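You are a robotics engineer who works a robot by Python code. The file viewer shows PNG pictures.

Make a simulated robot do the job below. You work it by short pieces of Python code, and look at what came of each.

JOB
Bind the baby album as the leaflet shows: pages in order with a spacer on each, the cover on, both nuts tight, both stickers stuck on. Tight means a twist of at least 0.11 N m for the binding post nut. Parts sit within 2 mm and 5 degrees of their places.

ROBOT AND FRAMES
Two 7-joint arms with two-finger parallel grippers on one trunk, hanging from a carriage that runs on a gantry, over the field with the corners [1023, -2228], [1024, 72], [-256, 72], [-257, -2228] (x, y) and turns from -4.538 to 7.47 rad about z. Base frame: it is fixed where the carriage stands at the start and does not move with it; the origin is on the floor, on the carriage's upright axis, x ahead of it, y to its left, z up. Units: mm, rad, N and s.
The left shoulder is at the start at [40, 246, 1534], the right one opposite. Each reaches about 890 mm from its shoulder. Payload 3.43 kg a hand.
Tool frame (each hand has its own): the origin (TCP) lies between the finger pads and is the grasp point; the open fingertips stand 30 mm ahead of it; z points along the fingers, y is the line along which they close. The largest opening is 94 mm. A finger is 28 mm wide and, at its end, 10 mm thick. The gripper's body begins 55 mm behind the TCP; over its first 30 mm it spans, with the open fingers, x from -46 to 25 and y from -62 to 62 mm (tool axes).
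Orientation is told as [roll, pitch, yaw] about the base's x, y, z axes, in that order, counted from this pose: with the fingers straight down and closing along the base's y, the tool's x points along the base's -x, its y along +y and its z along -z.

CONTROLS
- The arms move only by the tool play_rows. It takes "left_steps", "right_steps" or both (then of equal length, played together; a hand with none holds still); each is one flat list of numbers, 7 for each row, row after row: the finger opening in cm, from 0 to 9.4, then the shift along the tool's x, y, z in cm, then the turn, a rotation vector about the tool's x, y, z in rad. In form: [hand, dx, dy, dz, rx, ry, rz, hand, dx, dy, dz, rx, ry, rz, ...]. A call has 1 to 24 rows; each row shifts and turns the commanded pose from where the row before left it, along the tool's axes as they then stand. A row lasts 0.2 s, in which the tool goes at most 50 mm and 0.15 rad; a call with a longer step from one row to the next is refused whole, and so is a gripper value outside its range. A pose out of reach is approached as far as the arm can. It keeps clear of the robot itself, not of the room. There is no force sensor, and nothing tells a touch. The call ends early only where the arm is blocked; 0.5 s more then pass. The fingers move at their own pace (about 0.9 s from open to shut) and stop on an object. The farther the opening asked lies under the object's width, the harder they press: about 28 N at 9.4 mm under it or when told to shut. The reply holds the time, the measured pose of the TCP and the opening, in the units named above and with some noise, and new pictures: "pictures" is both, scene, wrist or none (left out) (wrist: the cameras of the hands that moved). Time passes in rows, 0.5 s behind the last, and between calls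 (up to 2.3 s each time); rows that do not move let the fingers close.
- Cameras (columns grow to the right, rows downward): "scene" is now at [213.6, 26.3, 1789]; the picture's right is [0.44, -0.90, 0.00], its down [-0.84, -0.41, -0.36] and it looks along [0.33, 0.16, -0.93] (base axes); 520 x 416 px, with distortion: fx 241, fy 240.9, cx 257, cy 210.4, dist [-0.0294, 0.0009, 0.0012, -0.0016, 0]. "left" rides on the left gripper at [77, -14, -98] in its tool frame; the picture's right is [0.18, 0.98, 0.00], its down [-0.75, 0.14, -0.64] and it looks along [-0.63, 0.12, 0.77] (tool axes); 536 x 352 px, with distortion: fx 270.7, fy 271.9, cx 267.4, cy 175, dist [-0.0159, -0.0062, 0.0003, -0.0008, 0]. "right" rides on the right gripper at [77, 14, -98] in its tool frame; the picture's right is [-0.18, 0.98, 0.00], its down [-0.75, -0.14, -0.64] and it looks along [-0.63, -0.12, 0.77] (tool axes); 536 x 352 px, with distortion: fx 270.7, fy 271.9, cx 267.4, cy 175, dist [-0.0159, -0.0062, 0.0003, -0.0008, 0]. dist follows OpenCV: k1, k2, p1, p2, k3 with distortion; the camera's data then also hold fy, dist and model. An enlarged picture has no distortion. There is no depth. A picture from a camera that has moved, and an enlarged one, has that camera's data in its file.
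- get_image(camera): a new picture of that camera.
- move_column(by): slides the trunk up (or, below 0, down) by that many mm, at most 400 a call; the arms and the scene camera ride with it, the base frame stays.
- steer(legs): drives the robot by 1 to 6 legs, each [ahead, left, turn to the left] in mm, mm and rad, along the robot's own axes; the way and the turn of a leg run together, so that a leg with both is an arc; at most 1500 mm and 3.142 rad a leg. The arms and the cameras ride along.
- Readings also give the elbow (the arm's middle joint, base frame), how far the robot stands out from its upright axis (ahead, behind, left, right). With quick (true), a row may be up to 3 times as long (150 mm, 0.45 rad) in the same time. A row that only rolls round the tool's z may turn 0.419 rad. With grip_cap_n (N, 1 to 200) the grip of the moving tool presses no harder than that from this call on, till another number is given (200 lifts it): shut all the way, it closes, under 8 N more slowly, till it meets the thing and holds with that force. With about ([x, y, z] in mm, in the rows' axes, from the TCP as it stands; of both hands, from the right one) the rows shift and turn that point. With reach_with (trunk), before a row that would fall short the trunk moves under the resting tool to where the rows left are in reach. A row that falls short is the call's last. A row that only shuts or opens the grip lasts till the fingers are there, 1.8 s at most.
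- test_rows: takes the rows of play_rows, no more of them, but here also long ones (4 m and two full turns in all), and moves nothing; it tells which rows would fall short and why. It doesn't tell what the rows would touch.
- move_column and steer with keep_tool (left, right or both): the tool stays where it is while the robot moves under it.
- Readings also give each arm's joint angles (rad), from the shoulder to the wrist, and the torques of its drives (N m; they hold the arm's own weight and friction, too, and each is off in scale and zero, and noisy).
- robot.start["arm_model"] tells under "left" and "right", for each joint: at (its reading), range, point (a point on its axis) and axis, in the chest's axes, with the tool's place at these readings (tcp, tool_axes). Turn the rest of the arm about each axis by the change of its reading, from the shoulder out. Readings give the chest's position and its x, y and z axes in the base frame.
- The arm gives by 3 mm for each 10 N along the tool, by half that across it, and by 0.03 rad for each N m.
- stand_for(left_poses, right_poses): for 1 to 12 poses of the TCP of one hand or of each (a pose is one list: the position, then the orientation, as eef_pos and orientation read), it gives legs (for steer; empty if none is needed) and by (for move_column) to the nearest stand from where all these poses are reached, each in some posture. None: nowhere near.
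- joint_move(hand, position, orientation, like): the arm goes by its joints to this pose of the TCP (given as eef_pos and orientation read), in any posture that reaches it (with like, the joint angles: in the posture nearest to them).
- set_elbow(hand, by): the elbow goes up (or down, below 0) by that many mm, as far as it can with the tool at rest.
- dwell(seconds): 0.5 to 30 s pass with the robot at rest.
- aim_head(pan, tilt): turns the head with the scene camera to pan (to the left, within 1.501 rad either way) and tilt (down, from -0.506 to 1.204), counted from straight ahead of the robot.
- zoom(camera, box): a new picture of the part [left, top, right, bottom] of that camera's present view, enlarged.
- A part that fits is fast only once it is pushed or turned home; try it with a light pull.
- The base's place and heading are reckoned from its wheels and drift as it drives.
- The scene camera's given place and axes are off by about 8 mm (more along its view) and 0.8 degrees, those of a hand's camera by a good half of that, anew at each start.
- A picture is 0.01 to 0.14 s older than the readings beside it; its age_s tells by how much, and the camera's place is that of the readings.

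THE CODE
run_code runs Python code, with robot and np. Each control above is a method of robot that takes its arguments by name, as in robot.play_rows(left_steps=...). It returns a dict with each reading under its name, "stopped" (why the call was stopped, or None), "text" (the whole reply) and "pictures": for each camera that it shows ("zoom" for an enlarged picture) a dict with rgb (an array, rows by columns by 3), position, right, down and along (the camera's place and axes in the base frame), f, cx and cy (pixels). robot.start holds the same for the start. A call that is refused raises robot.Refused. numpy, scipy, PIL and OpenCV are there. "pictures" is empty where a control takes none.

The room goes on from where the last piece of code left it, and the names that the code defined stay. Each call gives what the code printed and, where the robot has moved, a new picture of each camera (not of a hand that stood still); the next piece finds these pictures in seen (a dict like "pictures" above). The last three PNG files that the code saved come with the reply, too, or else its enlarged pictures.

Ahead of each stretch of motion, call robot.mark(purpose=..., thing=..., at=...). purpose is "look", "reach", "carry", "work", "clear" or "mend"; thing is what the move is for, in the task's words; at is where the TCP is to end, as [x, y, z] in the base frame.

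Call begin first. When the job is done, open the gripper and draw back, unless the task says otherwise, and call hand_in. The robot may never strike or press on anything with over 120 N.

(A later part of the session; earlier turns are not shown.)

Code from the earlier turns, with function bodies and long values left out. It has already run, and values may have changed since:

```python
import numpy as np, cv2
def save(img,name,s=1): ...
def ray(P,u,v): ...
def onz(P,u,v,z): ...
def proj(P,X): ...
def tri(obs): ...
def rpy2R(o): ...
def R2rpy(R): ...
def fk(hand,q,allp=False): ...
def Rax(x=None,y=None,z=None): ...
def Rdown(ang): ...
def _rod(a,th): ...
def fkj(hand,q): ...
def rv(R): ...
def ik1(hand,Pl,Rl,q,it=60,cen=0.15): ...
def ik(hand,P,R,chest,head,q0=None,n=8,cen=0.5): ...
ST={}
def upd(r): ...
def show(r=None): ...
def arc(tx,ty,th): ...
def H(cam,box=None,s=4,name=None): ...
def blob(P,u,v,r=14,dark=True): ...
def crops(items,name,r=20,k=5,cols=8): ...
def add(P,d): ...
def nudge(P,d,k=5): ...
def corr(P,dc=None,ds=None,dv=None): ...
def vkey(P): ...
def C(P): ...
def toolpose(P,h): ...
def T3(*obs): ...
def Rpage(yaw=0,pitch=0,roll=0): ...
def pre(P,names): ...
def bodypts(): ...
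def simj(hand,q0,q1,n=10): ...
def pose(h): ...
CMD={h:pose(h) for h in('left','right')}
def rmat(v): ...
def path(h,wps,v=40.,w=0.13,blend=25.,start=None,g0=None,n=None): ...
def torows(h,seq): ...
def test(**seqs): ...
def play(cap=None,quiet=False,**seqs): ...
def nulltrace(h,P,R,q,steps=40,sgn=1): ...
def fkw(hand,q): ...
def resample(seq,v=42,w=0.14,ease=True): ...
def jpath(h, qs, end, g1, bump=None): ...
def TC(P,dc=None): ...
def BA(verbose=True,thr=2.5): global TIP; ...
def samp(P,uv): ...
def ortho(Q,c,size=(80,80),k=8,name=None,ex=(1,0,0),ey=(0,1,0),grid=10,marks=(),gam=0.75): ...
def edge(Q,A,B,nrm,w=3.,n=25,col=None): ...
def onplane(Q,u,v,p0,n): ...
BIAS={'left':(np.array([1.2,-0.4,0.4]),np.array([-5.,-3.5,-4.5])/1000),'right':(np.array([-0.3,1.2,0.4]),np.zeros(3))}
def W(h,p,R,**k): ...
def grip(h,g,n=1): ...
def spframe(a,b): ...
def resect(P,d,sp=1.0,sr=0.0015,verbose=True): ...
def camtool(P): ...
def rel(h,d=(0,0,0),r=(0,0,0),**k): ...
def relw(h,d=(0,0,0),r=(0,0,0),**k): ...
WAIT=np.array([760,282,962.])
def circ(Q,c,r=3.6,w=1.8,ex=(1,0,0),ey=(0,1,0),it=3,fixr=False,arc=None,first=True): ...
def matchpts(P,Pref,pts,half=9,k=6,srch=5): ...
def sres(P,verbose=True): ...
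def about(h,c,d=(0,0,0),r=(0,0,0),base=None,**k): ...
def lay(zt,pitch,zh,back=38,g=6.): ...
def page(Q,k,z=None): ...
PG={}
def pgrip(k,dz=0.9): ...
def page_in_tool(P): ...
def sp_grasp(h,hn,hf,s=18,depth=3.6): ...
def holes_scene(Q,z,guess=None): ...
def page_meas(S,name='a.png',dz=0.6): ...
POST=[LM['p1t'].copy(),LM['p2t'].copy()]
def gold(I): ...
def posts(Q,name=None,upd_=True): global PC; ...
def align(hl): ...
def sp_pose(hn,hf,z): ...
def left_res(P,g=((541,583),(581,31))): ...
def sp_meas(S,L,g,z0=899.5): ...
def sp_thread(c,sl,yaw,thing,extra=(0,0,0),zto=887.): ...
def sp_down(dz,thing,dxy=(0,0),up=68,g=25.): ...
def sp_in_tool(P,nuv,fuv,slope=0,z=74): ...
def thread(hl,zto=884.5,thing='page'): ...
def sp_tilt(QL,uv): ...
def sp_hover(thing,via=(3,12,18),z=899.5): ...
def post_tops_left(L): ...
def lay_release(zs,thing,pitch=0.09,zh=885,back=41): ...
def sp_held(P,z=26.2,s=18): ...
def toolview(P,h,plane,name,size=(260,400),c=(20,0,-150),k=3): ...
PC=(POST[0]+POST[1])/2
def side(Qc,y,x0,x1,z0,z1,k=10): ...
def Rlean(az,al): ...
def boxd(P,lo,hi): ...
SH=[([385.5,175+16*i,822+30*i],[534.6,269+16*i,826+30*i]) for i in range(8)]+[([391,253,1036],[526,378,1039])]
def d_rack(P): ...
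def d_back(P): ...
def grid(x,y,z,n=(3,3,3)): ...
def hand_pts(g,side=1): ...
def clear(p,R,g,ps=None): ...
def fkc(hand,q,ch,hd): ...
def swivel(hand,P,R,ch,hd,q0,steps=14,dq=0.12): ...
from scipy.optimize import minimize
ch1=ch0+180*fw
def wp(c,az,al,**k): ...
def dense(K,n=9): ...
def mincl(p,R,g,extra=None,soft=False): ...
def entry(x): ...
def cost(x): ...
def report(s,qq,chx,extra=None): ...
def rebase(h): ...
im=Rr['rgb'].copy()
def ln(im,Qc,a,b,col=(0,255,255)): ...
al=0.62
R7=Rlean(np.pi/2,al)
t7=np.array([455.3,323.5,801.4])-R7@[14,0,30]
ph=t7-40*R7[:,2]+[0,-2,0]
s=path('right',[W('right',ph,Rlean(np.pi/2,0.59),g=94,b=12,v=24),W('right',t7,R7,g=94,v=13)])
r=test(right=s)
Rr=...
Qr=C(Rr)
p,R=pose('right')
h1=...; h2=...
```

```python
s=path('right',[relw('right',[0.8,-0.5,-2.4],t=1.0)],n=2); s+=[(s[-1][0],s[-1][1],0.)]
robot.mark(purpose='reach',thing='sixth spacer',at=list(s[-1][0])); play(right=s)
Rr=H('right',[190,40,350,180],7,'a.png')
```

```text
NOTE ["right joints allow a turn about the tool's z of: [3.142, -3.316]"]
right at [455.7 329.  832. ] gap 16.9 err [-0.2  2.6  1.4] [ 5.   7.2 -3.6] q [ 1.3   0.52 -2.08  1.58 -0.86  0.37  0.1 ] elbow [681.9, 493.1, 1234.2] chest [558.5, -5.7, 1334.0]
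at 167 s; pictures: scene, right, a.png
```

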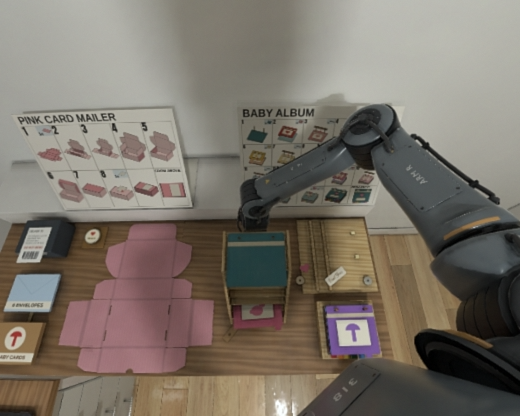

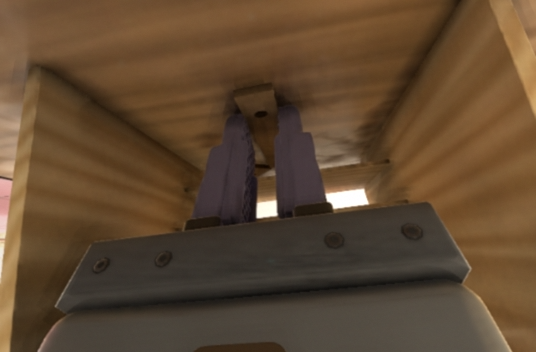

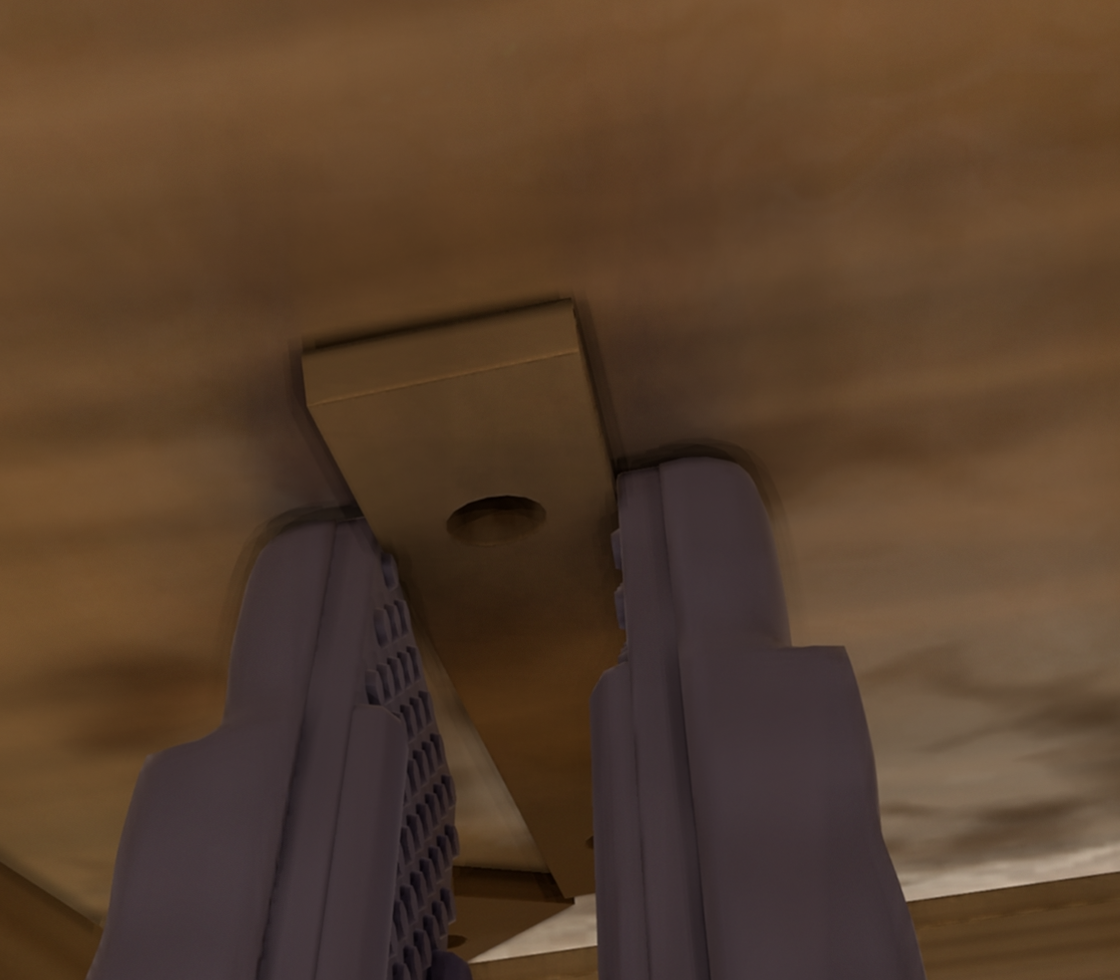

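```python
Qr=C(Rr); p,R=pose('right'); z=803.8
h1=circ(Qr,onz(Qr,496,519,z),r=3.7,w=1.5); print(h1, 'corner',p+R@[14,0,30])
for uv in((308,405),(578,350),(567,897),(450,680),(574,902),(552,873),(456,941)): print(uv,onz(Qr,*uv,z))
print('bottom',onz(Qr,303,351,799.8),onz(Qr,573,298,799.8))
```

```text
(array([454.645, 326.343, 803.8  ]), 3.9, 0.09) corner [455.705 322.963 799.449]
(308, 405) [445.711 346.673 803.8  ]
(578, 350) [463.755 347.434 803.8  ]
(567, 897) [445.193 222.204 803.8  ]
(450, 680) [445.272 297.958 803.8  ]
(574, 902) [445.717 219.4   803.8  ]
(552, 873) [444.966 233.739 803.8  ]
(456, 941) [427.818 208.428 803.8  ]
bottom [445.675 346.684 799.8  ] [463.821 347.085 799.8  ]
at 167 s; pictures: none, as the robot has not moved
```

```python
HN=R.T@(np.array([454.65,326.8,803.8])-p); HF=R.T@(np.array([454.3,246.8,803.8])-p); print(HN,HF)
u_=(HN-HF)/80; up_=R.T@[0,0,1.]
EX=np.array([HF+u_*a+[0,b,0]-up_*c for a in(-20,0,20,40,60,80,100) for b in(-9,9) for c in(0,4)])
p0,R0=p,R; c0=p+R@[14,0,30]
def exitw(x):
    return [wp(c0+[0,14,4],np.pi/2,0.59,b=6),wp([455,x[0],x[1]],np.pi/2,x[2]/100,b=12),wp([x[3],x[4],x[5]],np.pi/2,x[6]/100,b=20),wp(x[7:10],x[10]/100,x[11]/100,b=25),wp(x[12:15],x[15]/100,x[16]/100,b=25),wp([640,450,950],0,0.2)]
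def cost(x):
    K=[(p0,R0,18)]+[(w['p'],w['R'],18) for w in exitw(x)]; s=dense(K,5)
    ln=sum(max(np.linalg.norm(b[0]-a[0])/40,np.linalg.norm(rv(a[1].T@b[1]))/.13) for a,b in zip(K[:-1],K[1:]))
    tb=sum(np.exp(-((r[0]+EX@r[1].T)[:,2].min()-805)/1.5) for r in s[7:])
    return sum(mincl(*r,extra=EX,soft=True) for r in s)+1.0*ln+tb
x0=np.array([372,830,38, 460,415,895,22, 480,450,930,110,15, 550,460,945,45,15.])
r=minimize(cost,x0,method='L-BFGS-B',bounds=[(v-25,v+25) for v in x0],options=dict(maxiter=30,eps=.4)); xo=r.x; print(xo.round(),r.fun)
s=path('right',exitw(xo),start=(p0,R0),g0=18,v=30,w=0.12); report(s,np.array(ST['right_joint angles']),ch1,EX)
print([((a+b@(HF-20*u_-4*up_))).round().tolist() for a,b,_ in s])
```

```text
[14.591 -1.065 24.231] [-50.52   -1.125  70.714]
[397. 848.  30. 465. 440. 899.  19. 476. 475. 955. 105.  12. 556. 481. 948.  48.  19.] 64.91459463780545
[456. 342. 837.] 18 [ 1.25  0.55 -1.98  1.56 -0.96  0.32  0.05] [(9, 'cam', 'leaf'), (18, 'box', 'shelf'), (18, 'rail', 'wall')] 9
[455. 362. 854.] 18 [ 1.32  0.57 -1.99  1.63 -0.98  0.23  0.09] [(13, 'cam', 'leaf'), (16, 'j6', 'shelf'), (18, 'rail', 'wall')] 11
[455. 382. 872.] 18 [ 1.39  0.59 -2.    1.7  -1.01  0.14  0.14] [(16, 'cam', 'leaf'), (17, 'j6', 'shelf'), (18, 'rail', 'wall')] 16
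[457. 401. 892.] 18 [ 1.46  0.61 -2.02  1.75 -1.03  0.09  0.17] [(18, 'box', 'shelf'), (19, 'cam', 'leaf'), (19, 'flange', 'shelf')] 18
[462. 418. 914.] 18 [ 1.53  0.63 -2.04  1.8  -1.05  0.08  0.19] [(20, 'box', 'shelf'), (20, 'cam', 'leaf'), (25, 'flange', 'shelf')] 20
[464. 430. 930.] 18 [ 1.58  0.65 -2.05  1.82 -1.06  0.08  0.23] [(21, 'box', 'shelf'), (21, 'cam', 'leaf'), (31, 'flange', 'shelf')] 21
[467. 441. 946.] 18 [ 1.62  0.68 -2.06  1.85 -1.07  0.08  0.33] [(23, 'cam', 'leaf'), (24, 'box', 'shelf'), (39, 'rail', 'wall')] 23
[468. 449. 958.] 18 [ 1.65  0.7  -2.06  1.87 -1.07  0.08  0.45] [(26, 'box', 'shelf'), (26, 'cam', 'leaf'), (41, 'rail', 'shelf')] 26
[470. 456. 970.] 18 [ 1.69  0.72 -2.06  1.89 -1.08  0.08  0.56] [(29, 'box', 'shelf'), (31, 'cam', 'leaf'), (41, 'rail', 'shelf')] 29
[475. 463. 979.] 18 [ 1.71  0.76 -2.06  1.91 -1.08  0.07  0.67] [(34, 'box', 'shelf'), (35, 'cam', 'leaf'), (42, 'rail', 'shelf')] 34
[484. 467. 984.] 18 [ 1.71  0.8  -2.05  1.94 -1.09  0.06  0.76] [(38, 'cam', 'leaf'), (39, 'box', 'shelf'), (43, 'rail', 'shelf')] 38
[498. 470. 984.] 18 [ 1.7   0.86 -2.04  1.97 -1.09  0.04  0.84] [(40, 'rail', 'wall'), (42, 'box', 'shelf'), (42, 'cam', 'leaf')] 40
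[513. 472. 983.] 18 [ 1.68  0.93 -2.02  2.   -1.09  0.01  0.91] [(39, 'rail', 'wall'), (45, 'box', 'shelf'), (45, 'cam', 'leaf')] 39
[529. 475. 982.] 18 [ 1.66  1.   -1.99  2.03 -1.09 -0.02  0.98] [(40, 'rail', 'wall'), (43, 'fing', 'leaf'), (48, 'box', 'wall')] 40
[547. 475. 981.] 18 [ 1.63  1.08 -1.97  2.06 -1.09 -0.05  1.06] [(42, 'fing', 'leaf'), (43, 'rail', 'wall'), (48, 'box', 'wall')] 42
[564. 472. 980.] 18 [ 1.6   1.15 -1.94  2.11 -1.1  -0.08  1.14] [(44, 'fing', 'leaf'), (47, 'box', 'wall'), (47, 'rail', 'wall')] 44
[583. 466. 981.] 18 [ 1.57  1.22 -1.9   2.16 -1.11 -0.12  1.22] [(48, 'box', 'wall'), (49, 'fing', 'leaf'), (54, 'rail', 'wall')] 48
[602. 460. 981.] 18 [ 1.51  1.31 -1.85  2.22 -1.12 -0.16  1.3 ] [(54, 'box', 'wall'), (56, 'fing', 'leaf'), (63, 'rail', 'wall')] 54
[622. 453. 982.] 18 [ 1.43  1.39 -1.78  2.27 -1.12 -0.2   1.38] [(62, 'fing', 'leaf'), (64, 'box', 'wall'), (73, 'rail', 'leaf')] 55
[632. 450. 982.] 18 [ 1.38  1.42 -1.72  2.3  -1.12 -0.22  1.42] [(65, 'fing', 'leaf'), (70, 'box', 'wall'), (77, 'rail', 'leaf')] 54
[[455.0, 241.0, 801.0], [454.0, 266.0, 807.0], [454.0, 292.0, 814.0], [456.0, 316.0, 827.0], [460.0, 336.0, 845.0], [461.0, 351.0, 858.0], [455.0, 364.0, 872.0], [448.0, 374.0, 884.0], [442.0, 386.0, 895.0], [439.0, 396.0, 903.0], [441.0, 406.0, 908.0], [447.0, 413.0, 909.0], [455.0, 421.0, 909.0], [465.0, 430.0, 908.0], [477.0, 438.0, 908.0], [490.0, 443.0, 909.0], [506.0, 445.0, 909.0], [524.0, 447.0, 910.0], [542.0, 450.0, 911.0], [552.0, 451.0, 911.0]]
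at 167 s; pictures: none, as the robot has not moved
```

```python
T=TC(Rr); up_=R0.T@[0,0,1.]; ex_=R0.T@[0,1.,0]; ey_=np.array([0,1.,0])
for hgt in (3.6,4.2):
    c=circ(T,onplane(T,496,519,np.array([14,0,30])+up_*hgt,up_),r=3.7,w=1.2,ex=ex_,ey=ey_,fixr=True); a=onplane(T,308,405,np.array([14,0,30])+up_*hgt,up_); b=onplane(T,578,350,np.array([14,0,30])+up_*hgt,up_); print(hgt,c,a,b,np.linalg.norm(a-b))
Rheld=Rr
BIAS['right']=(p0-CMD['right'][0],rv(R0@CMD['right'][1].T)*[1,1,0])
E=exitw(xo); ws=[W('right',e['p'],e['R'],b=e.get('b',25)) for e in E]
s=path('right',ws[:3],v=28,w=0.12)
r=test(right=s)
if 'short' not in r['text']:
    robot.mark(purpose='carry',thing='sixth spacer',at=[740,210,900]); play(right=s)
    Rr=H('right',[190,40,350,180],7,'a.png')
```

```text
3.6 (array([13.719, -0.   , 25.777]), 3.7, 0.11) [30.071 -9.02  14.095] [30.705  8.99  13.66 ] 18.026680575971408
4.2 (array([14.28 ,  0.121, 24.639]), 3.7, 0.07) [30.519 -8.793 13.038] [31.148  9.054 12.607] 17.86398609017663
7 rows: every row is in reach
NOTE ["right joints allow a turn about the tool's z of: [2.793, -3.316]"]
right at [465.4 430.1 931.7] gap 16.9 err [0.2 0.9 2.1] [ 5.8  4.2 -3.6] q [ 1.6   0.65 -2.08  1.84 -1.05  0.08  0.22] elbow [716.4, 511.0, 1329.3] chest [559.1, -6.4, 1337.3]
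at 168 s; pictures: scene, right, a.png
```

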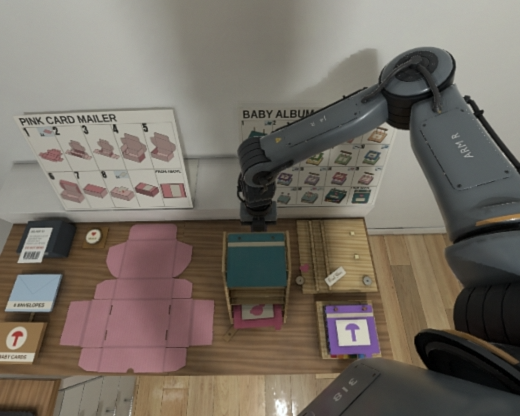

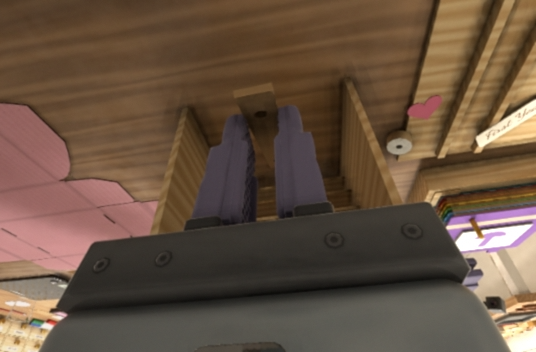

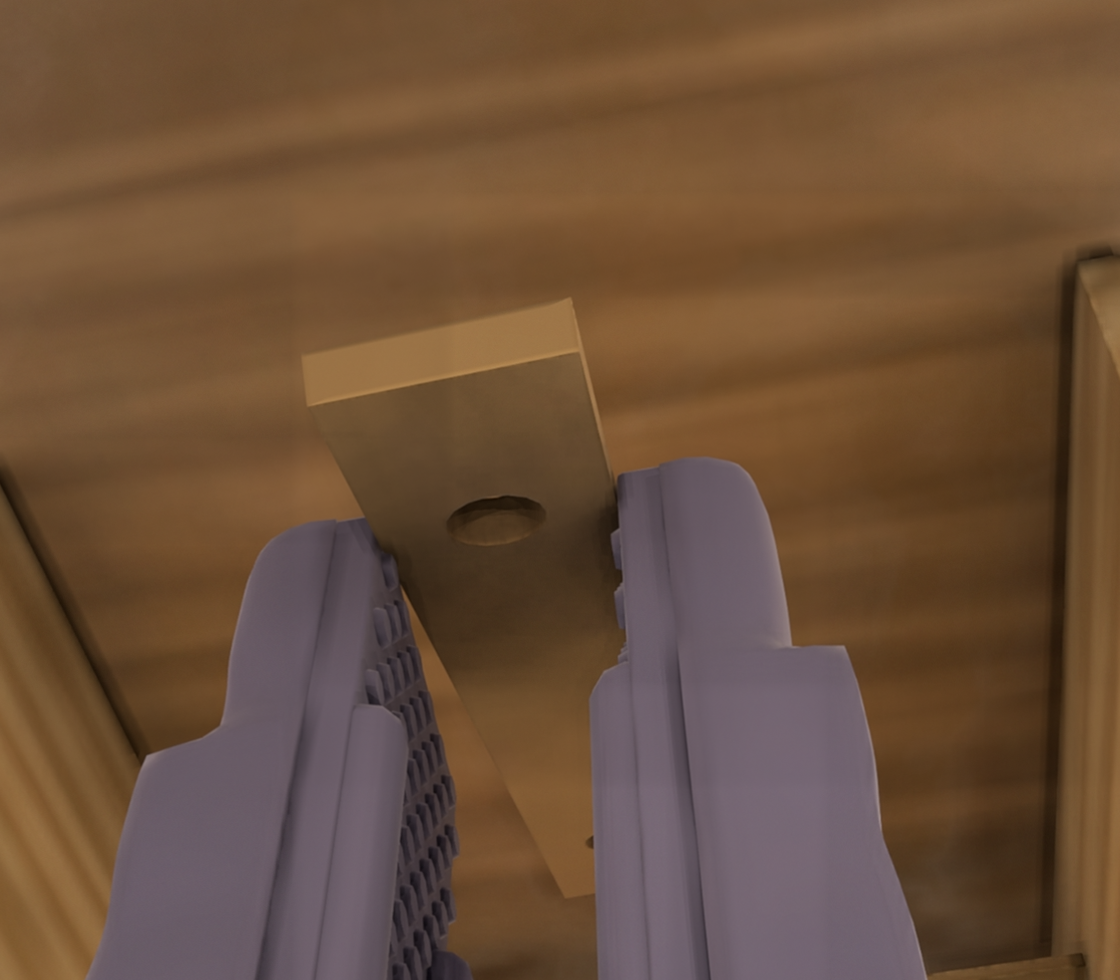

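```python
HN=np.array([13.8,0.,25.6]); HF=HN-80*ex_+[0,-0.1,0]
s=path('right',ws[3:],v=38,w=0.135); print([round(mincl(p+BIAS['right'][0],R,18,EX)) for p,R,g in s])
r=test(right=s)
if 'short' not in r['text']:
    robot.mark(purpose='carry',thing='sixth spacer',at=[745,210,930]); play(right=s)
    pL0=pose('left')
    r=upd(robot.steer(legs=[[-180,0,0]],keep_tool='left')); show(); rebase('right')
    print('left moved',pose('left')[0]-pL0[0],rv(pose('left')[1]@pL0[1].T))
    S=H('scene',[150,165,360,345],6,'a.png'); Q=sres(S); posts(Q,upd_=False)
```

```text
[22, 24, 28, 33, 38, 40, 39, 42, 42, 47, 52, 55, 54]
13 rows: every row is in reach
NOTE ["right joints allow a turn about the tool's z of: [1.571, -4.363]"]
right at [632.9 447.3 982.8] gap 16.9 err [ 0.5 -0.1  2.1] [ 8.9  6.2 -2.4] q [ 1.59  1.42 -1.97  2.31 -1.08 -0.23  1.43] elbow [956.2, 427.4, 1327.3] chest [558.4, -5.5, 1339.7]
t 175.7 stopped None
left [713.5  48.3 883.6] [-1.478  0.004 -3.142] 6.9 q [-0.452  0.143 -1.335  1.571  0.726  0.358  1.426] elbow [ 507.8 -389.  1026.4]
right [740.5 300.1 981.1] [-0.002 -0.199  3.14 ] 16.9 q [ 1.599  1.424 -1.967  2.311 -1.089 -0.222  1.429] elbow [1066.1  276.5 1326.9]
base [663.5, -155.7, 2.189] chest [665.1, -152.9, 1336.2]
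left moved [ 0.3 -0.3 -0.1] [ 0.     0.    -0.002]
10 refs resect [-0.02  0.32  0.15] [ 0.1 -0.2  0.4] res [0.7 0.  0.7 0.9 0.4 0.1 0.1 0.3 0.1 0.3]
posts [673.49 209.49 889.8 ] [753.34 209.51 889.8 ] 79.84
at 176 s; pictures: scene, right, a.png
```

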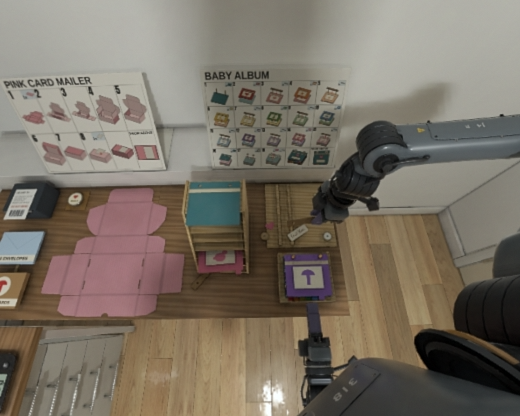

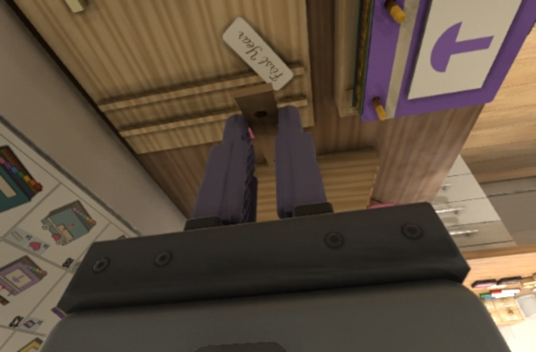

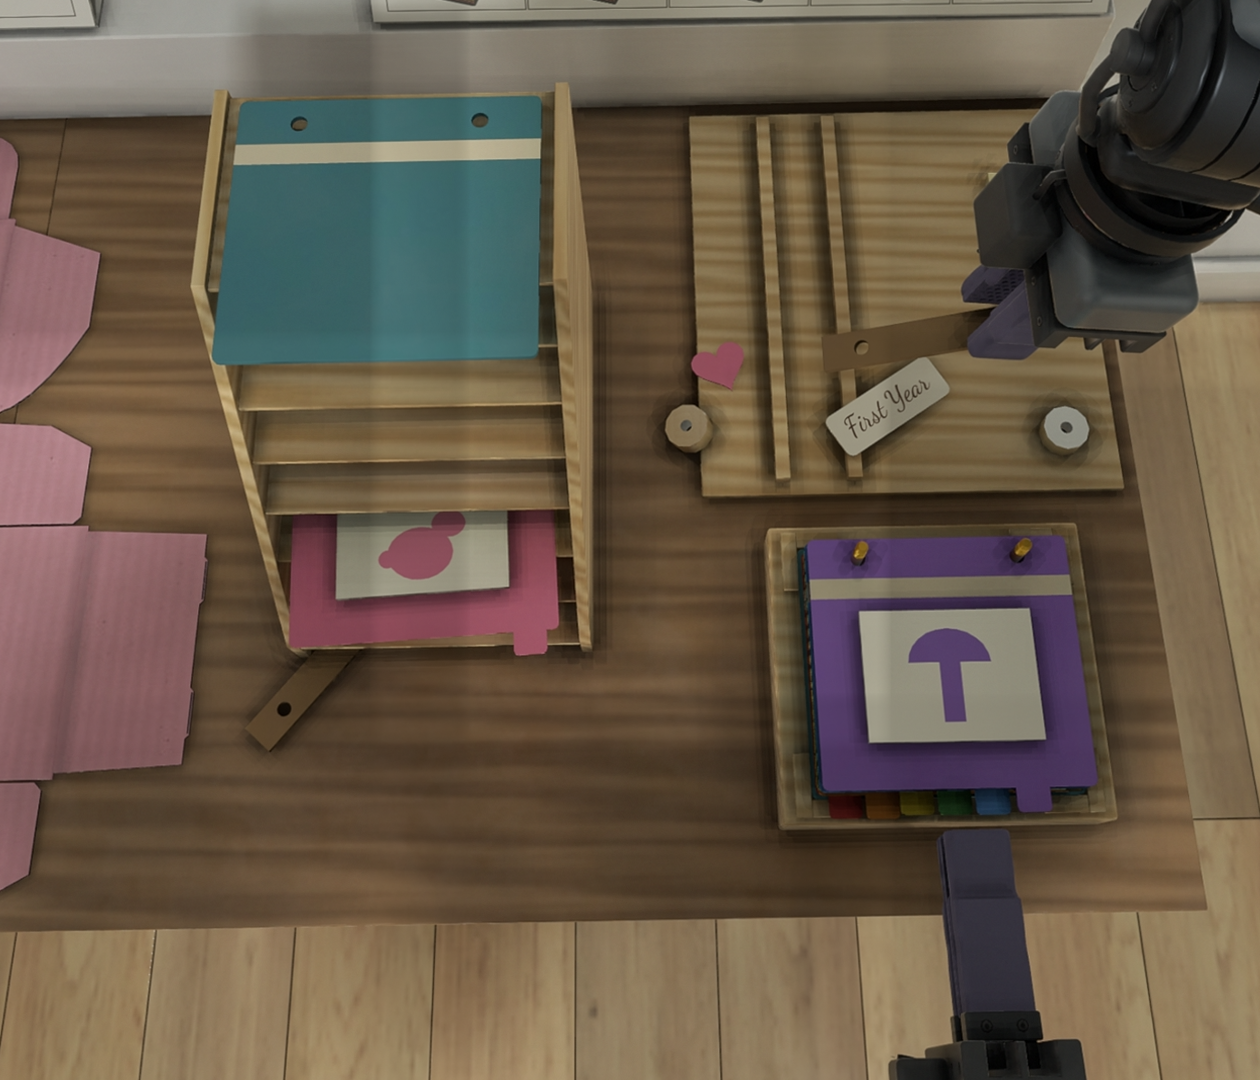

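```python
BIAS['right']=(np.array([0.3,1.2,1.0]),np.array([0.005,0.005,-0.002])); rebase('right')
Rt=rmat([0,0,-np.pi/2+0.003])@R0; pt=np.array([PC[0],PC[1],900.0])-Rt@(HN+HF)/2; print(pt,Rt@(HN-HF))
s=path('right',[W('right',pt+[0,14,22],Rt,b=18,w=0.11),W('right',pt,Rt,v=12)],v=28)
print([(a+b@(HF-20*ex_-4*up_)).round().tolist() for a,b,_ in s])
r=test(right=s)
if 'short' not in r['text']:
    robot.mark(purpose='carry',thing='sixth spacer',at=list(pt)); play(right=s)
    S,Rr,L=H('scene',[240,180,355,320],8,'a.png'),H('right',[210,60,320,170],6,'b.png'),H('left',[130,0,330,140],6,'c.png')
```

```text
[757.092 209.606 928.854] [80.    0.14  0.  ]
[[658.0, 290.0, 908.0], [656.0, 273.0, 909.0], [654.0, 256.0, 911.0], [653.0, 238.0, 914.0], [653.0, 225.0, 913.0], [653.0, 216.0, 908.0], [653.0, 211.0, 899.0], [653.0, 208.0, 894.0]]
8 rows: every row is in reach
NOTE ["right joints allow a turn about the tool's z of: [2.094, -3.665]"]
right at [756.1 209.8 929.3] gap 16.9 err [-0.7  1.4  1.4] [ 7.4  4.  -4.1] q [ 1.27  1.72 -2.25  2.39 -0.23 -0.22  0.79] elbow [1133.0, 195.0, 1324.5] chest [664.8, -154.1, 1337.6]
at 178 s; pictures: scene, right, a.png, b.png, c.png
```

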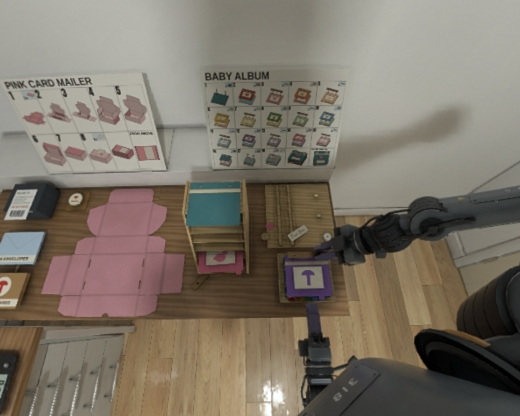

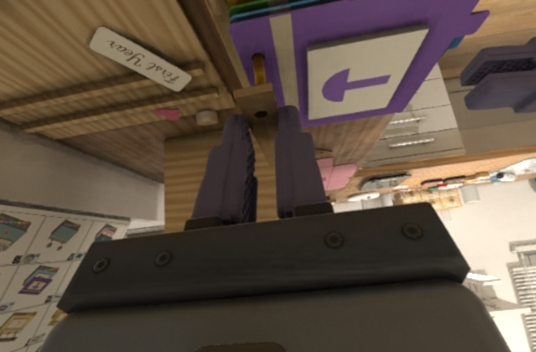

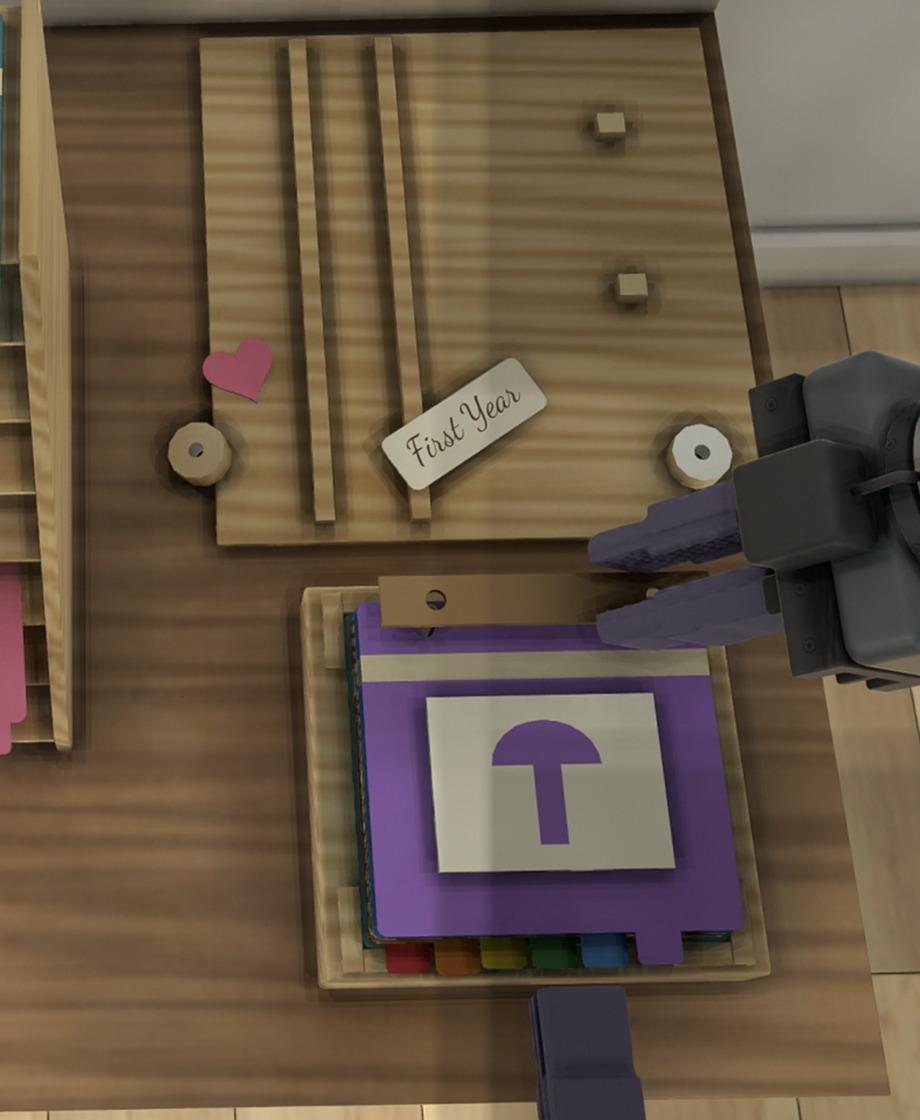

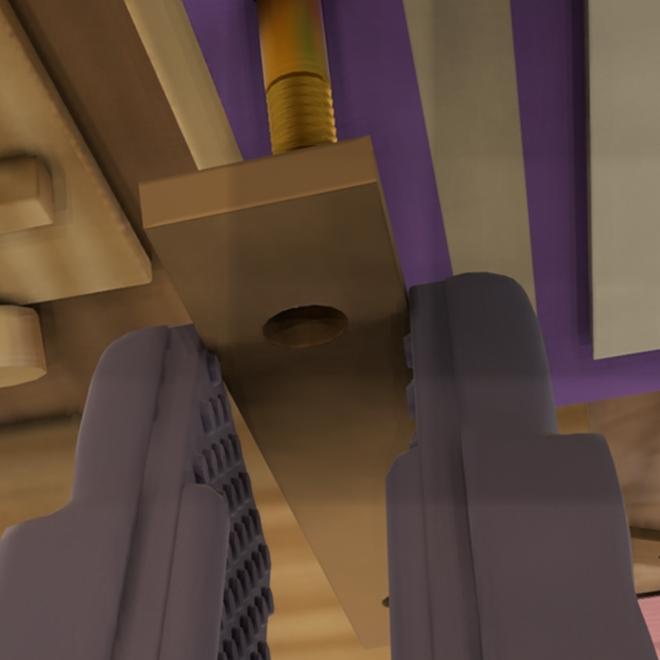

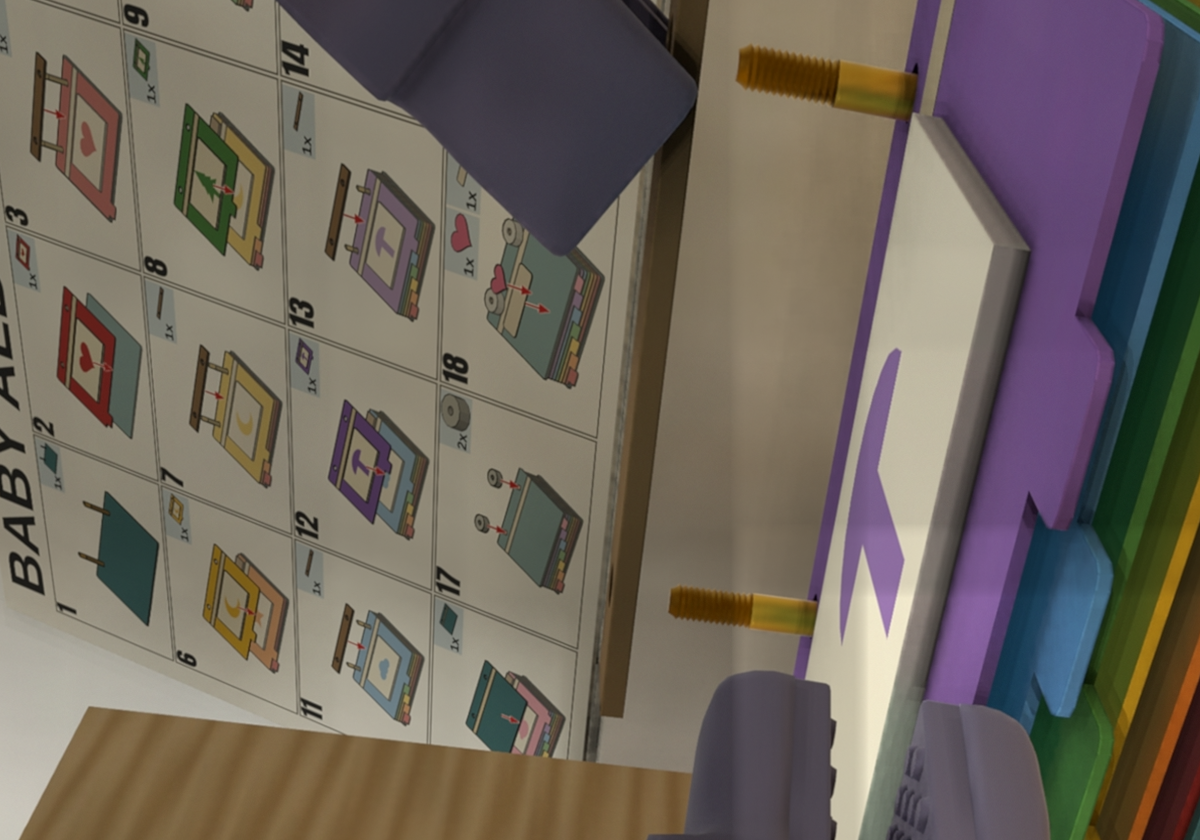

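```python
Q=sres(S); LG=((668,602),(738,64)); QL=left_res(L,LG)
save(side(QL,PC[1]-9,645,765,875,912),'a.png')
a,b,e=edge(QL,[660,PC[1]-9,895.8],[735,PC[1]-9,895.8],[0,0,1],w=1.8,n=40); print('bottom edge',a,b,e)
sl=(b[2]-a[2])/75; zf=a[2]+4+sl*14
c=circ(Q,onz(Q,436,600,zf),r=3.7,w=1.2); print('left hole',c); c=c[0]
E1=edge(Q,c+[-17,9,0],c+[60,9,60*sl],[0,1,0],w=1.5,n=50); E2=edge(Q,c+[-17,-9,-4],c+[55,-9,-4+55*sl],[0,1,0],w=1.5,n=50); print(E1,E2)
print('yaw',(E1[1]-E1[0])[1]/77,(E2[1]-E2[0])[1]/72,'slope',sl)
p,R=pose('right'); print('by hand',p+R@HN,p+R@HF,POST)
```

```text
8 refs resect [-0.03  0.59 -0.35] [0.3 0.  0.1] res [0.3 0.6 0.9 0.6 0.3 0.4 0.4 0.5]
resect [-1.1   1.68 -0.7 ] [-0.3 -0.1  0.1] res [0.9 0.8]
bottom edge [660.    200.515 895.581] [735.    200.515 895.349] 0.01
left hole (array([674.291, 211.484, 899.537]), 3.74, 0.04)
(array([657.291, 220.484, 899.537]), array([734.291, 220.484, 899.352]), 0.05) (array([657.291, 202.629, 895.537]), array([729.291, 202.434, 895.368]), 0.07)
yaw 0.0 -0.002699566561812361 slope -0.003085108839309214
by hand [752.486 209.857 900.443] [672.486 209.888 900.362] [array([673.449, 209.43 , 889.8  ]), array([753.449, 209.6  , 889.8  ])]
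at 178 s; pictures: a.png
```

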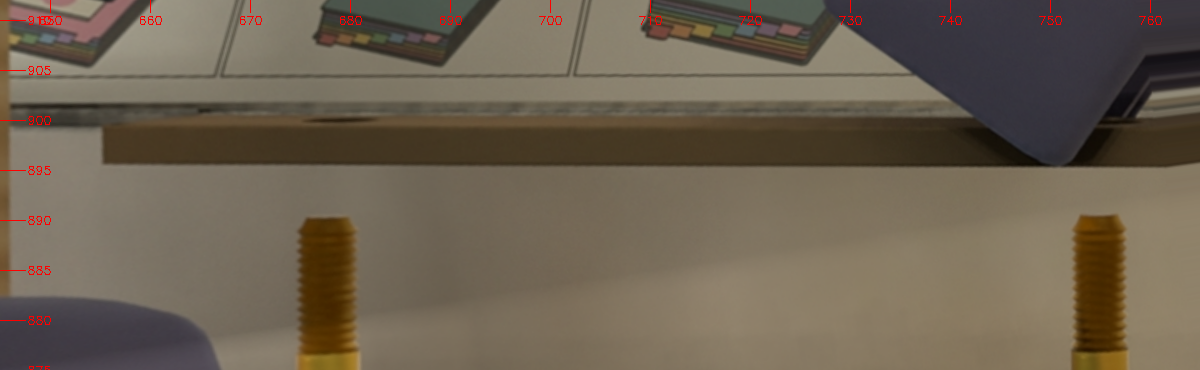

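```python
Rr,L=sp_thread(c,-0.003,-0.001,'sixth spacer')
QL=left_res(L,LG); save(side(QL,PC[1]-9,645,765,855,900),'c.png'); Rr=H('right',[210,60,320,170],6,'b.png')
```

```text
fix [-0.842 -1.928  0.   ] [ 0.    -0.003  0.003]
NOTE ["right joints allow a turn about the tool's z of: [2.094, -3.665]"]
right at [755.2 209.2 915.9] gap 16.9 err [-0.7  2.6  0.3] [ 8.3  3.  -8.8] q [ 1.16  1.67 -2.19  2.36 -0.16 -0.22  0.78] elbow [1123.5, 208.0, 1321.0] chest [664.8, -154.1, 1337.4]
resect [-1.02  1.77 -0.66] [-0.3 -0.1  0.1] res [0.9 0.8]
at 179 s; pictures: scene, right, c.png, b.png
```

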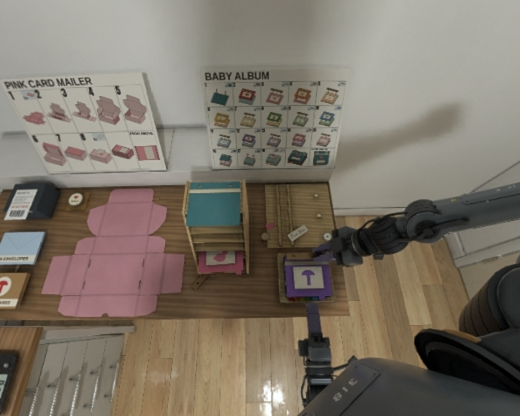

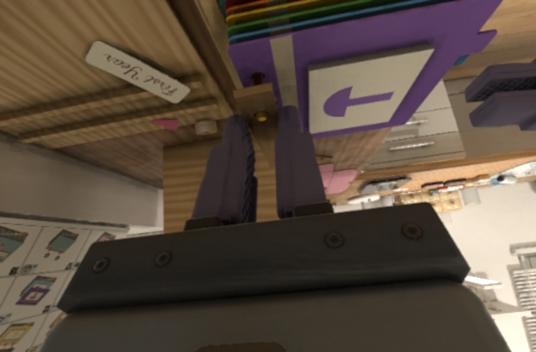

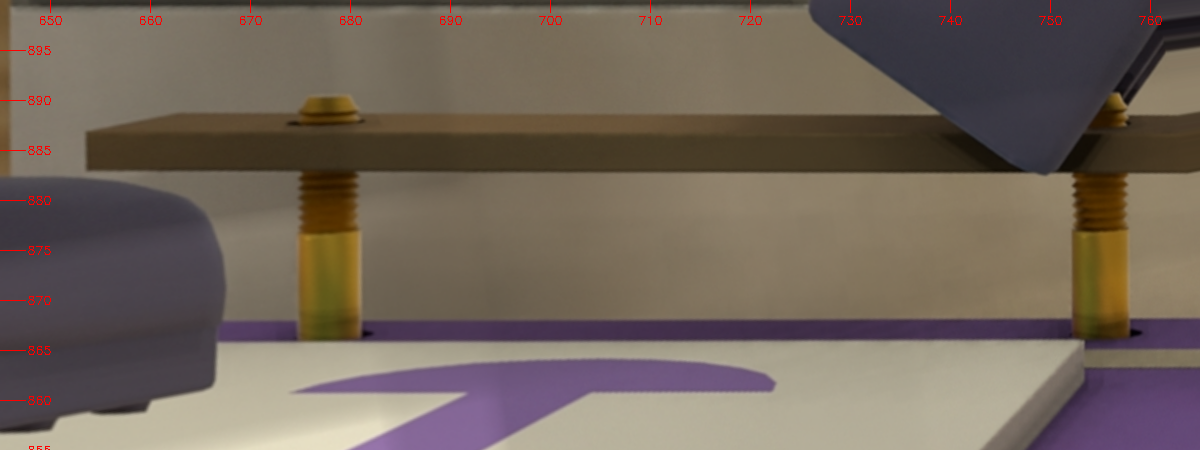

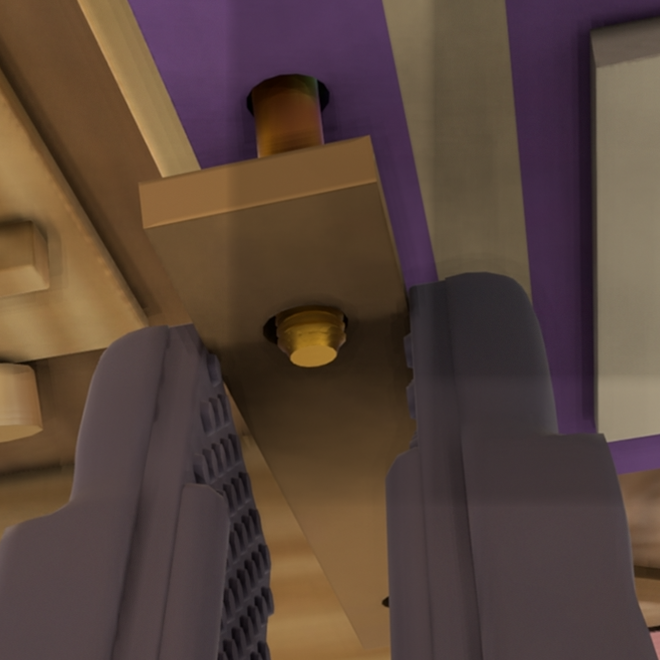

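```python
s=path('right',[relw('right',[0,-0.2,-17.4],v=11)]); p,R,_=s[-1]
robot.mark(purpose='carry',thing='sixth spacer',at=list(p)); play(right=s+[s[-1]],quiet=True)
s=[(p,R,25.)]*2+path('right',[dict(p=p+[4,0,52],R=rmat([0,-0.1,0])@R,g=30,b=14),W('right',WAIT,Rdown(0),g=32,w=0.12)],start=(p,R),g0=25.,v=25)
print([(a+b@[14,0,30]).round().tolist() for a,b,_ in s])
robot.mark(purpose='clear',thing='sixth spacer',at=list(WAIT)); play(right=s); ZS=868.8
L=H('left',[130,0,330,140],6); QL=left_res(L,LG); save(side(QL,PC[1]-9,645,765,855,900),'c.png')
S=H('scene',[150,165,360,345],6,'a.png'); Q=sres(S); posts(Q); print(page(Q,'pink'))
```

```text
NOTE ["right joints allow a turn about the tool's z of: [2.094, -3.665]"]
[[750.0, 206.0, 866.0], [750.0, 206.0, 866.0], [752.0, 206.0, 877.0], [755.0, 206.0, 899.0], [758.0, 210.0, 915.0], [762.0, 225.0, 920.0], [765.0, 241.0, 923.0], [769.0, 257.0, 926.0], [772.0, 273.0, 929.0], [774.0, 281.0, 931.0]]
NOTE ["right joints allow a turn about the tool's z of: [1.396, -4.538]"]
right at [760.6 282.8 962.8] gap 35.4 err [0.9 2.  1.8] [6.  6.  2.6] q [ 1.39  1.31 -1.79  2.3  -1.3  -0.3   1.58] elbow [1034.8, 305.4, 1307.2] chest [664.8, -154.1, 1337.4]
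resect [-1.14  1.74 -0.69] [-0.3 -0.1  0.1] res [0.9 0.8]
12 refs resect [ 0.07  0.48 -0.01] [ 0.1 -0.2  0.5] res [0.5 0.1 0.3 0.8 0.5 0.5 0.3 0.1 0.7 0.1 0.5 0.5]
posts [673.34 209.76 889.8 ] [753.22 209.78 889.8 ] 79.88
pink front centre [460.6  169.38 887.3 ] yaw 0.0579 width 129.92 0.25 0.08 0.02
(array([460.6  , 169.377, 887.3  ]), np.float64(0.05790072249159674))
at 184 s; pictures: scene, right, c.png, a.png
```

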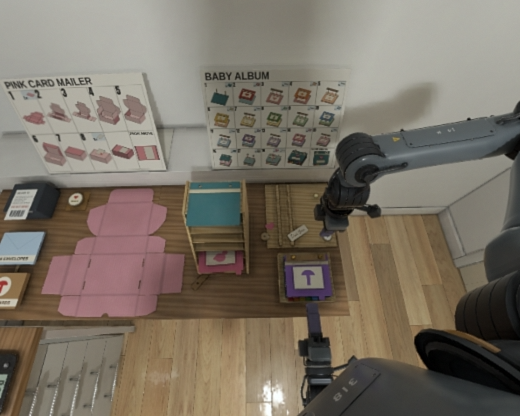

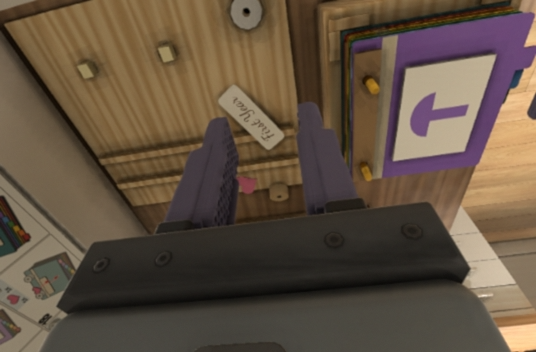

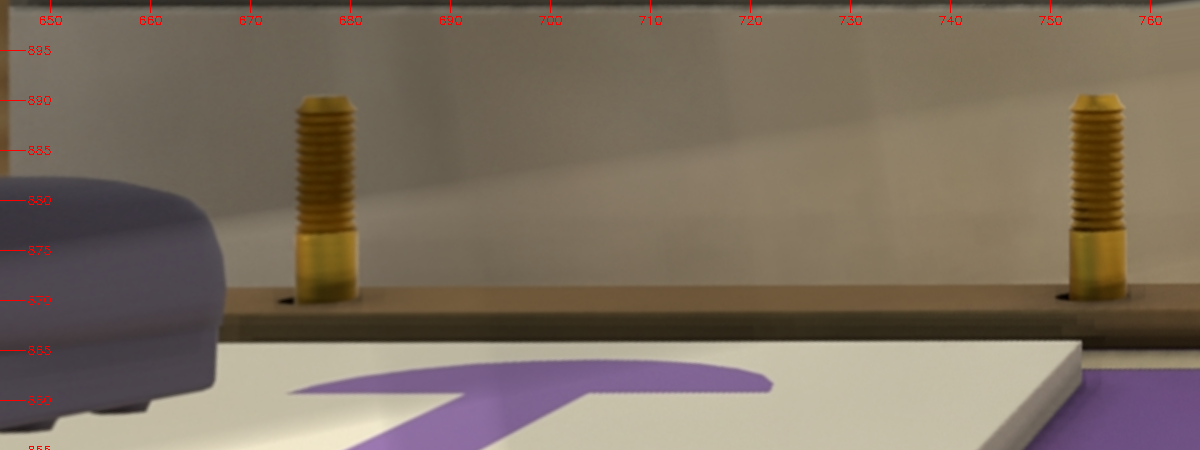

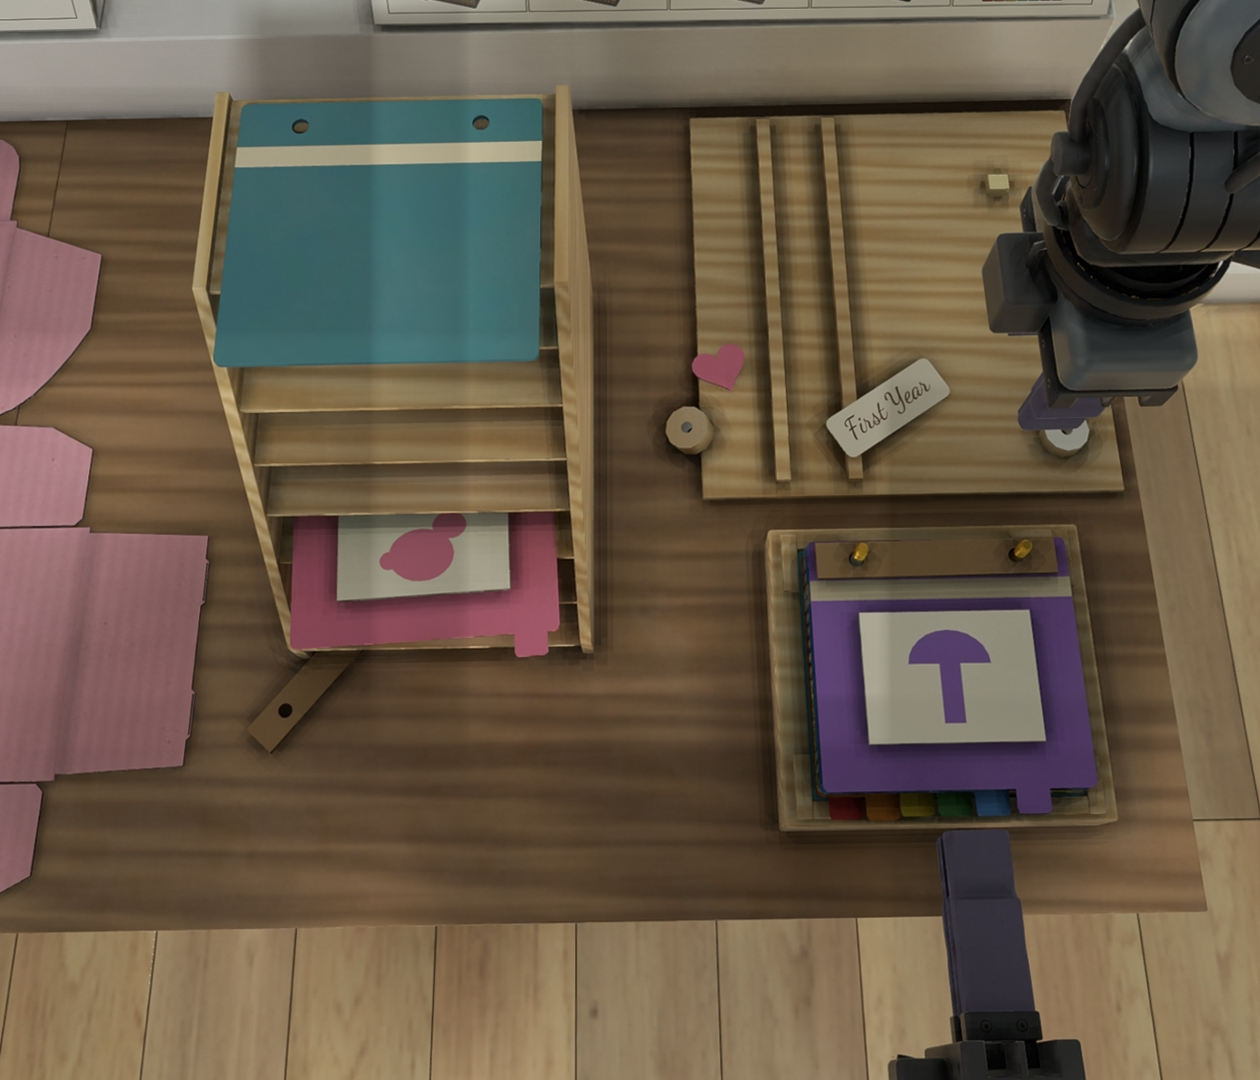

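```python
print(CMD['left'],pose('left'))
BIAS['left']=(np.array([-0.3,2.2,1.0]),np.array([-0.002,-0.004,-0.003])); rebase('left')
PG['pink']=(np.array([460.5,169.3,887.3]),0.055); pp,Rp=pgrip('pink'); print(pp)
sL=path('left',[W('left',[600,40,886],Rpage(0.02),b=50,g=12),W('left',pp-Rp[:,2]*75,Rp,b=32,g=14),W('left',pp-Rp[:,2]*25,Rp,b=0,v=28),W('left',pp,Rp,g=14,v=14)])
sL+=[(sL[-1][0],sL[-1][1],0.)]
r=test(left=sL)
if 'short' not in r['text']:
    robot.mark(purpose='reach',thing='pink page',at=list(pp)); play(left=sL)
    L=H('left',[150,20,400,220],3,'b.png'); S=H('scene',[170,230,290,340],7,'a.png')
```

```text
(array([715.543,  45.201, 882.042]), array([[ 1.   , -0.004, -0.006],
       [ 0.006, -0.089,  0.996],
       [-0.005, -0.996, -0.089]])) (array([713.2,  48.7, 883.7]), array([[ 1.   ,  0.002,  0.001],
       [-0.   , -0.093,  0.996],
       [ 0.002, -0.996, -0.093]]))
[461.215 156.32  886.9  ]
12 rows: every row is in reach
NOTE ["left joints allow a turn about the tool's z of: [5.236, -1.745]"]
left at [462.5 156.  886.5] gap 0.2 err [1.  1.9 0.6] [ 2.3 -4.8 -1.4] q [-0.13  0.39 -1.04  1.68  0.53  0.22  1.78] elbow [371.4, -346.2, 1013.1] chest [663.9, -153.9, 1335.4]
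at 187 s; pictures: scene, right, left, b.png, a.png
```

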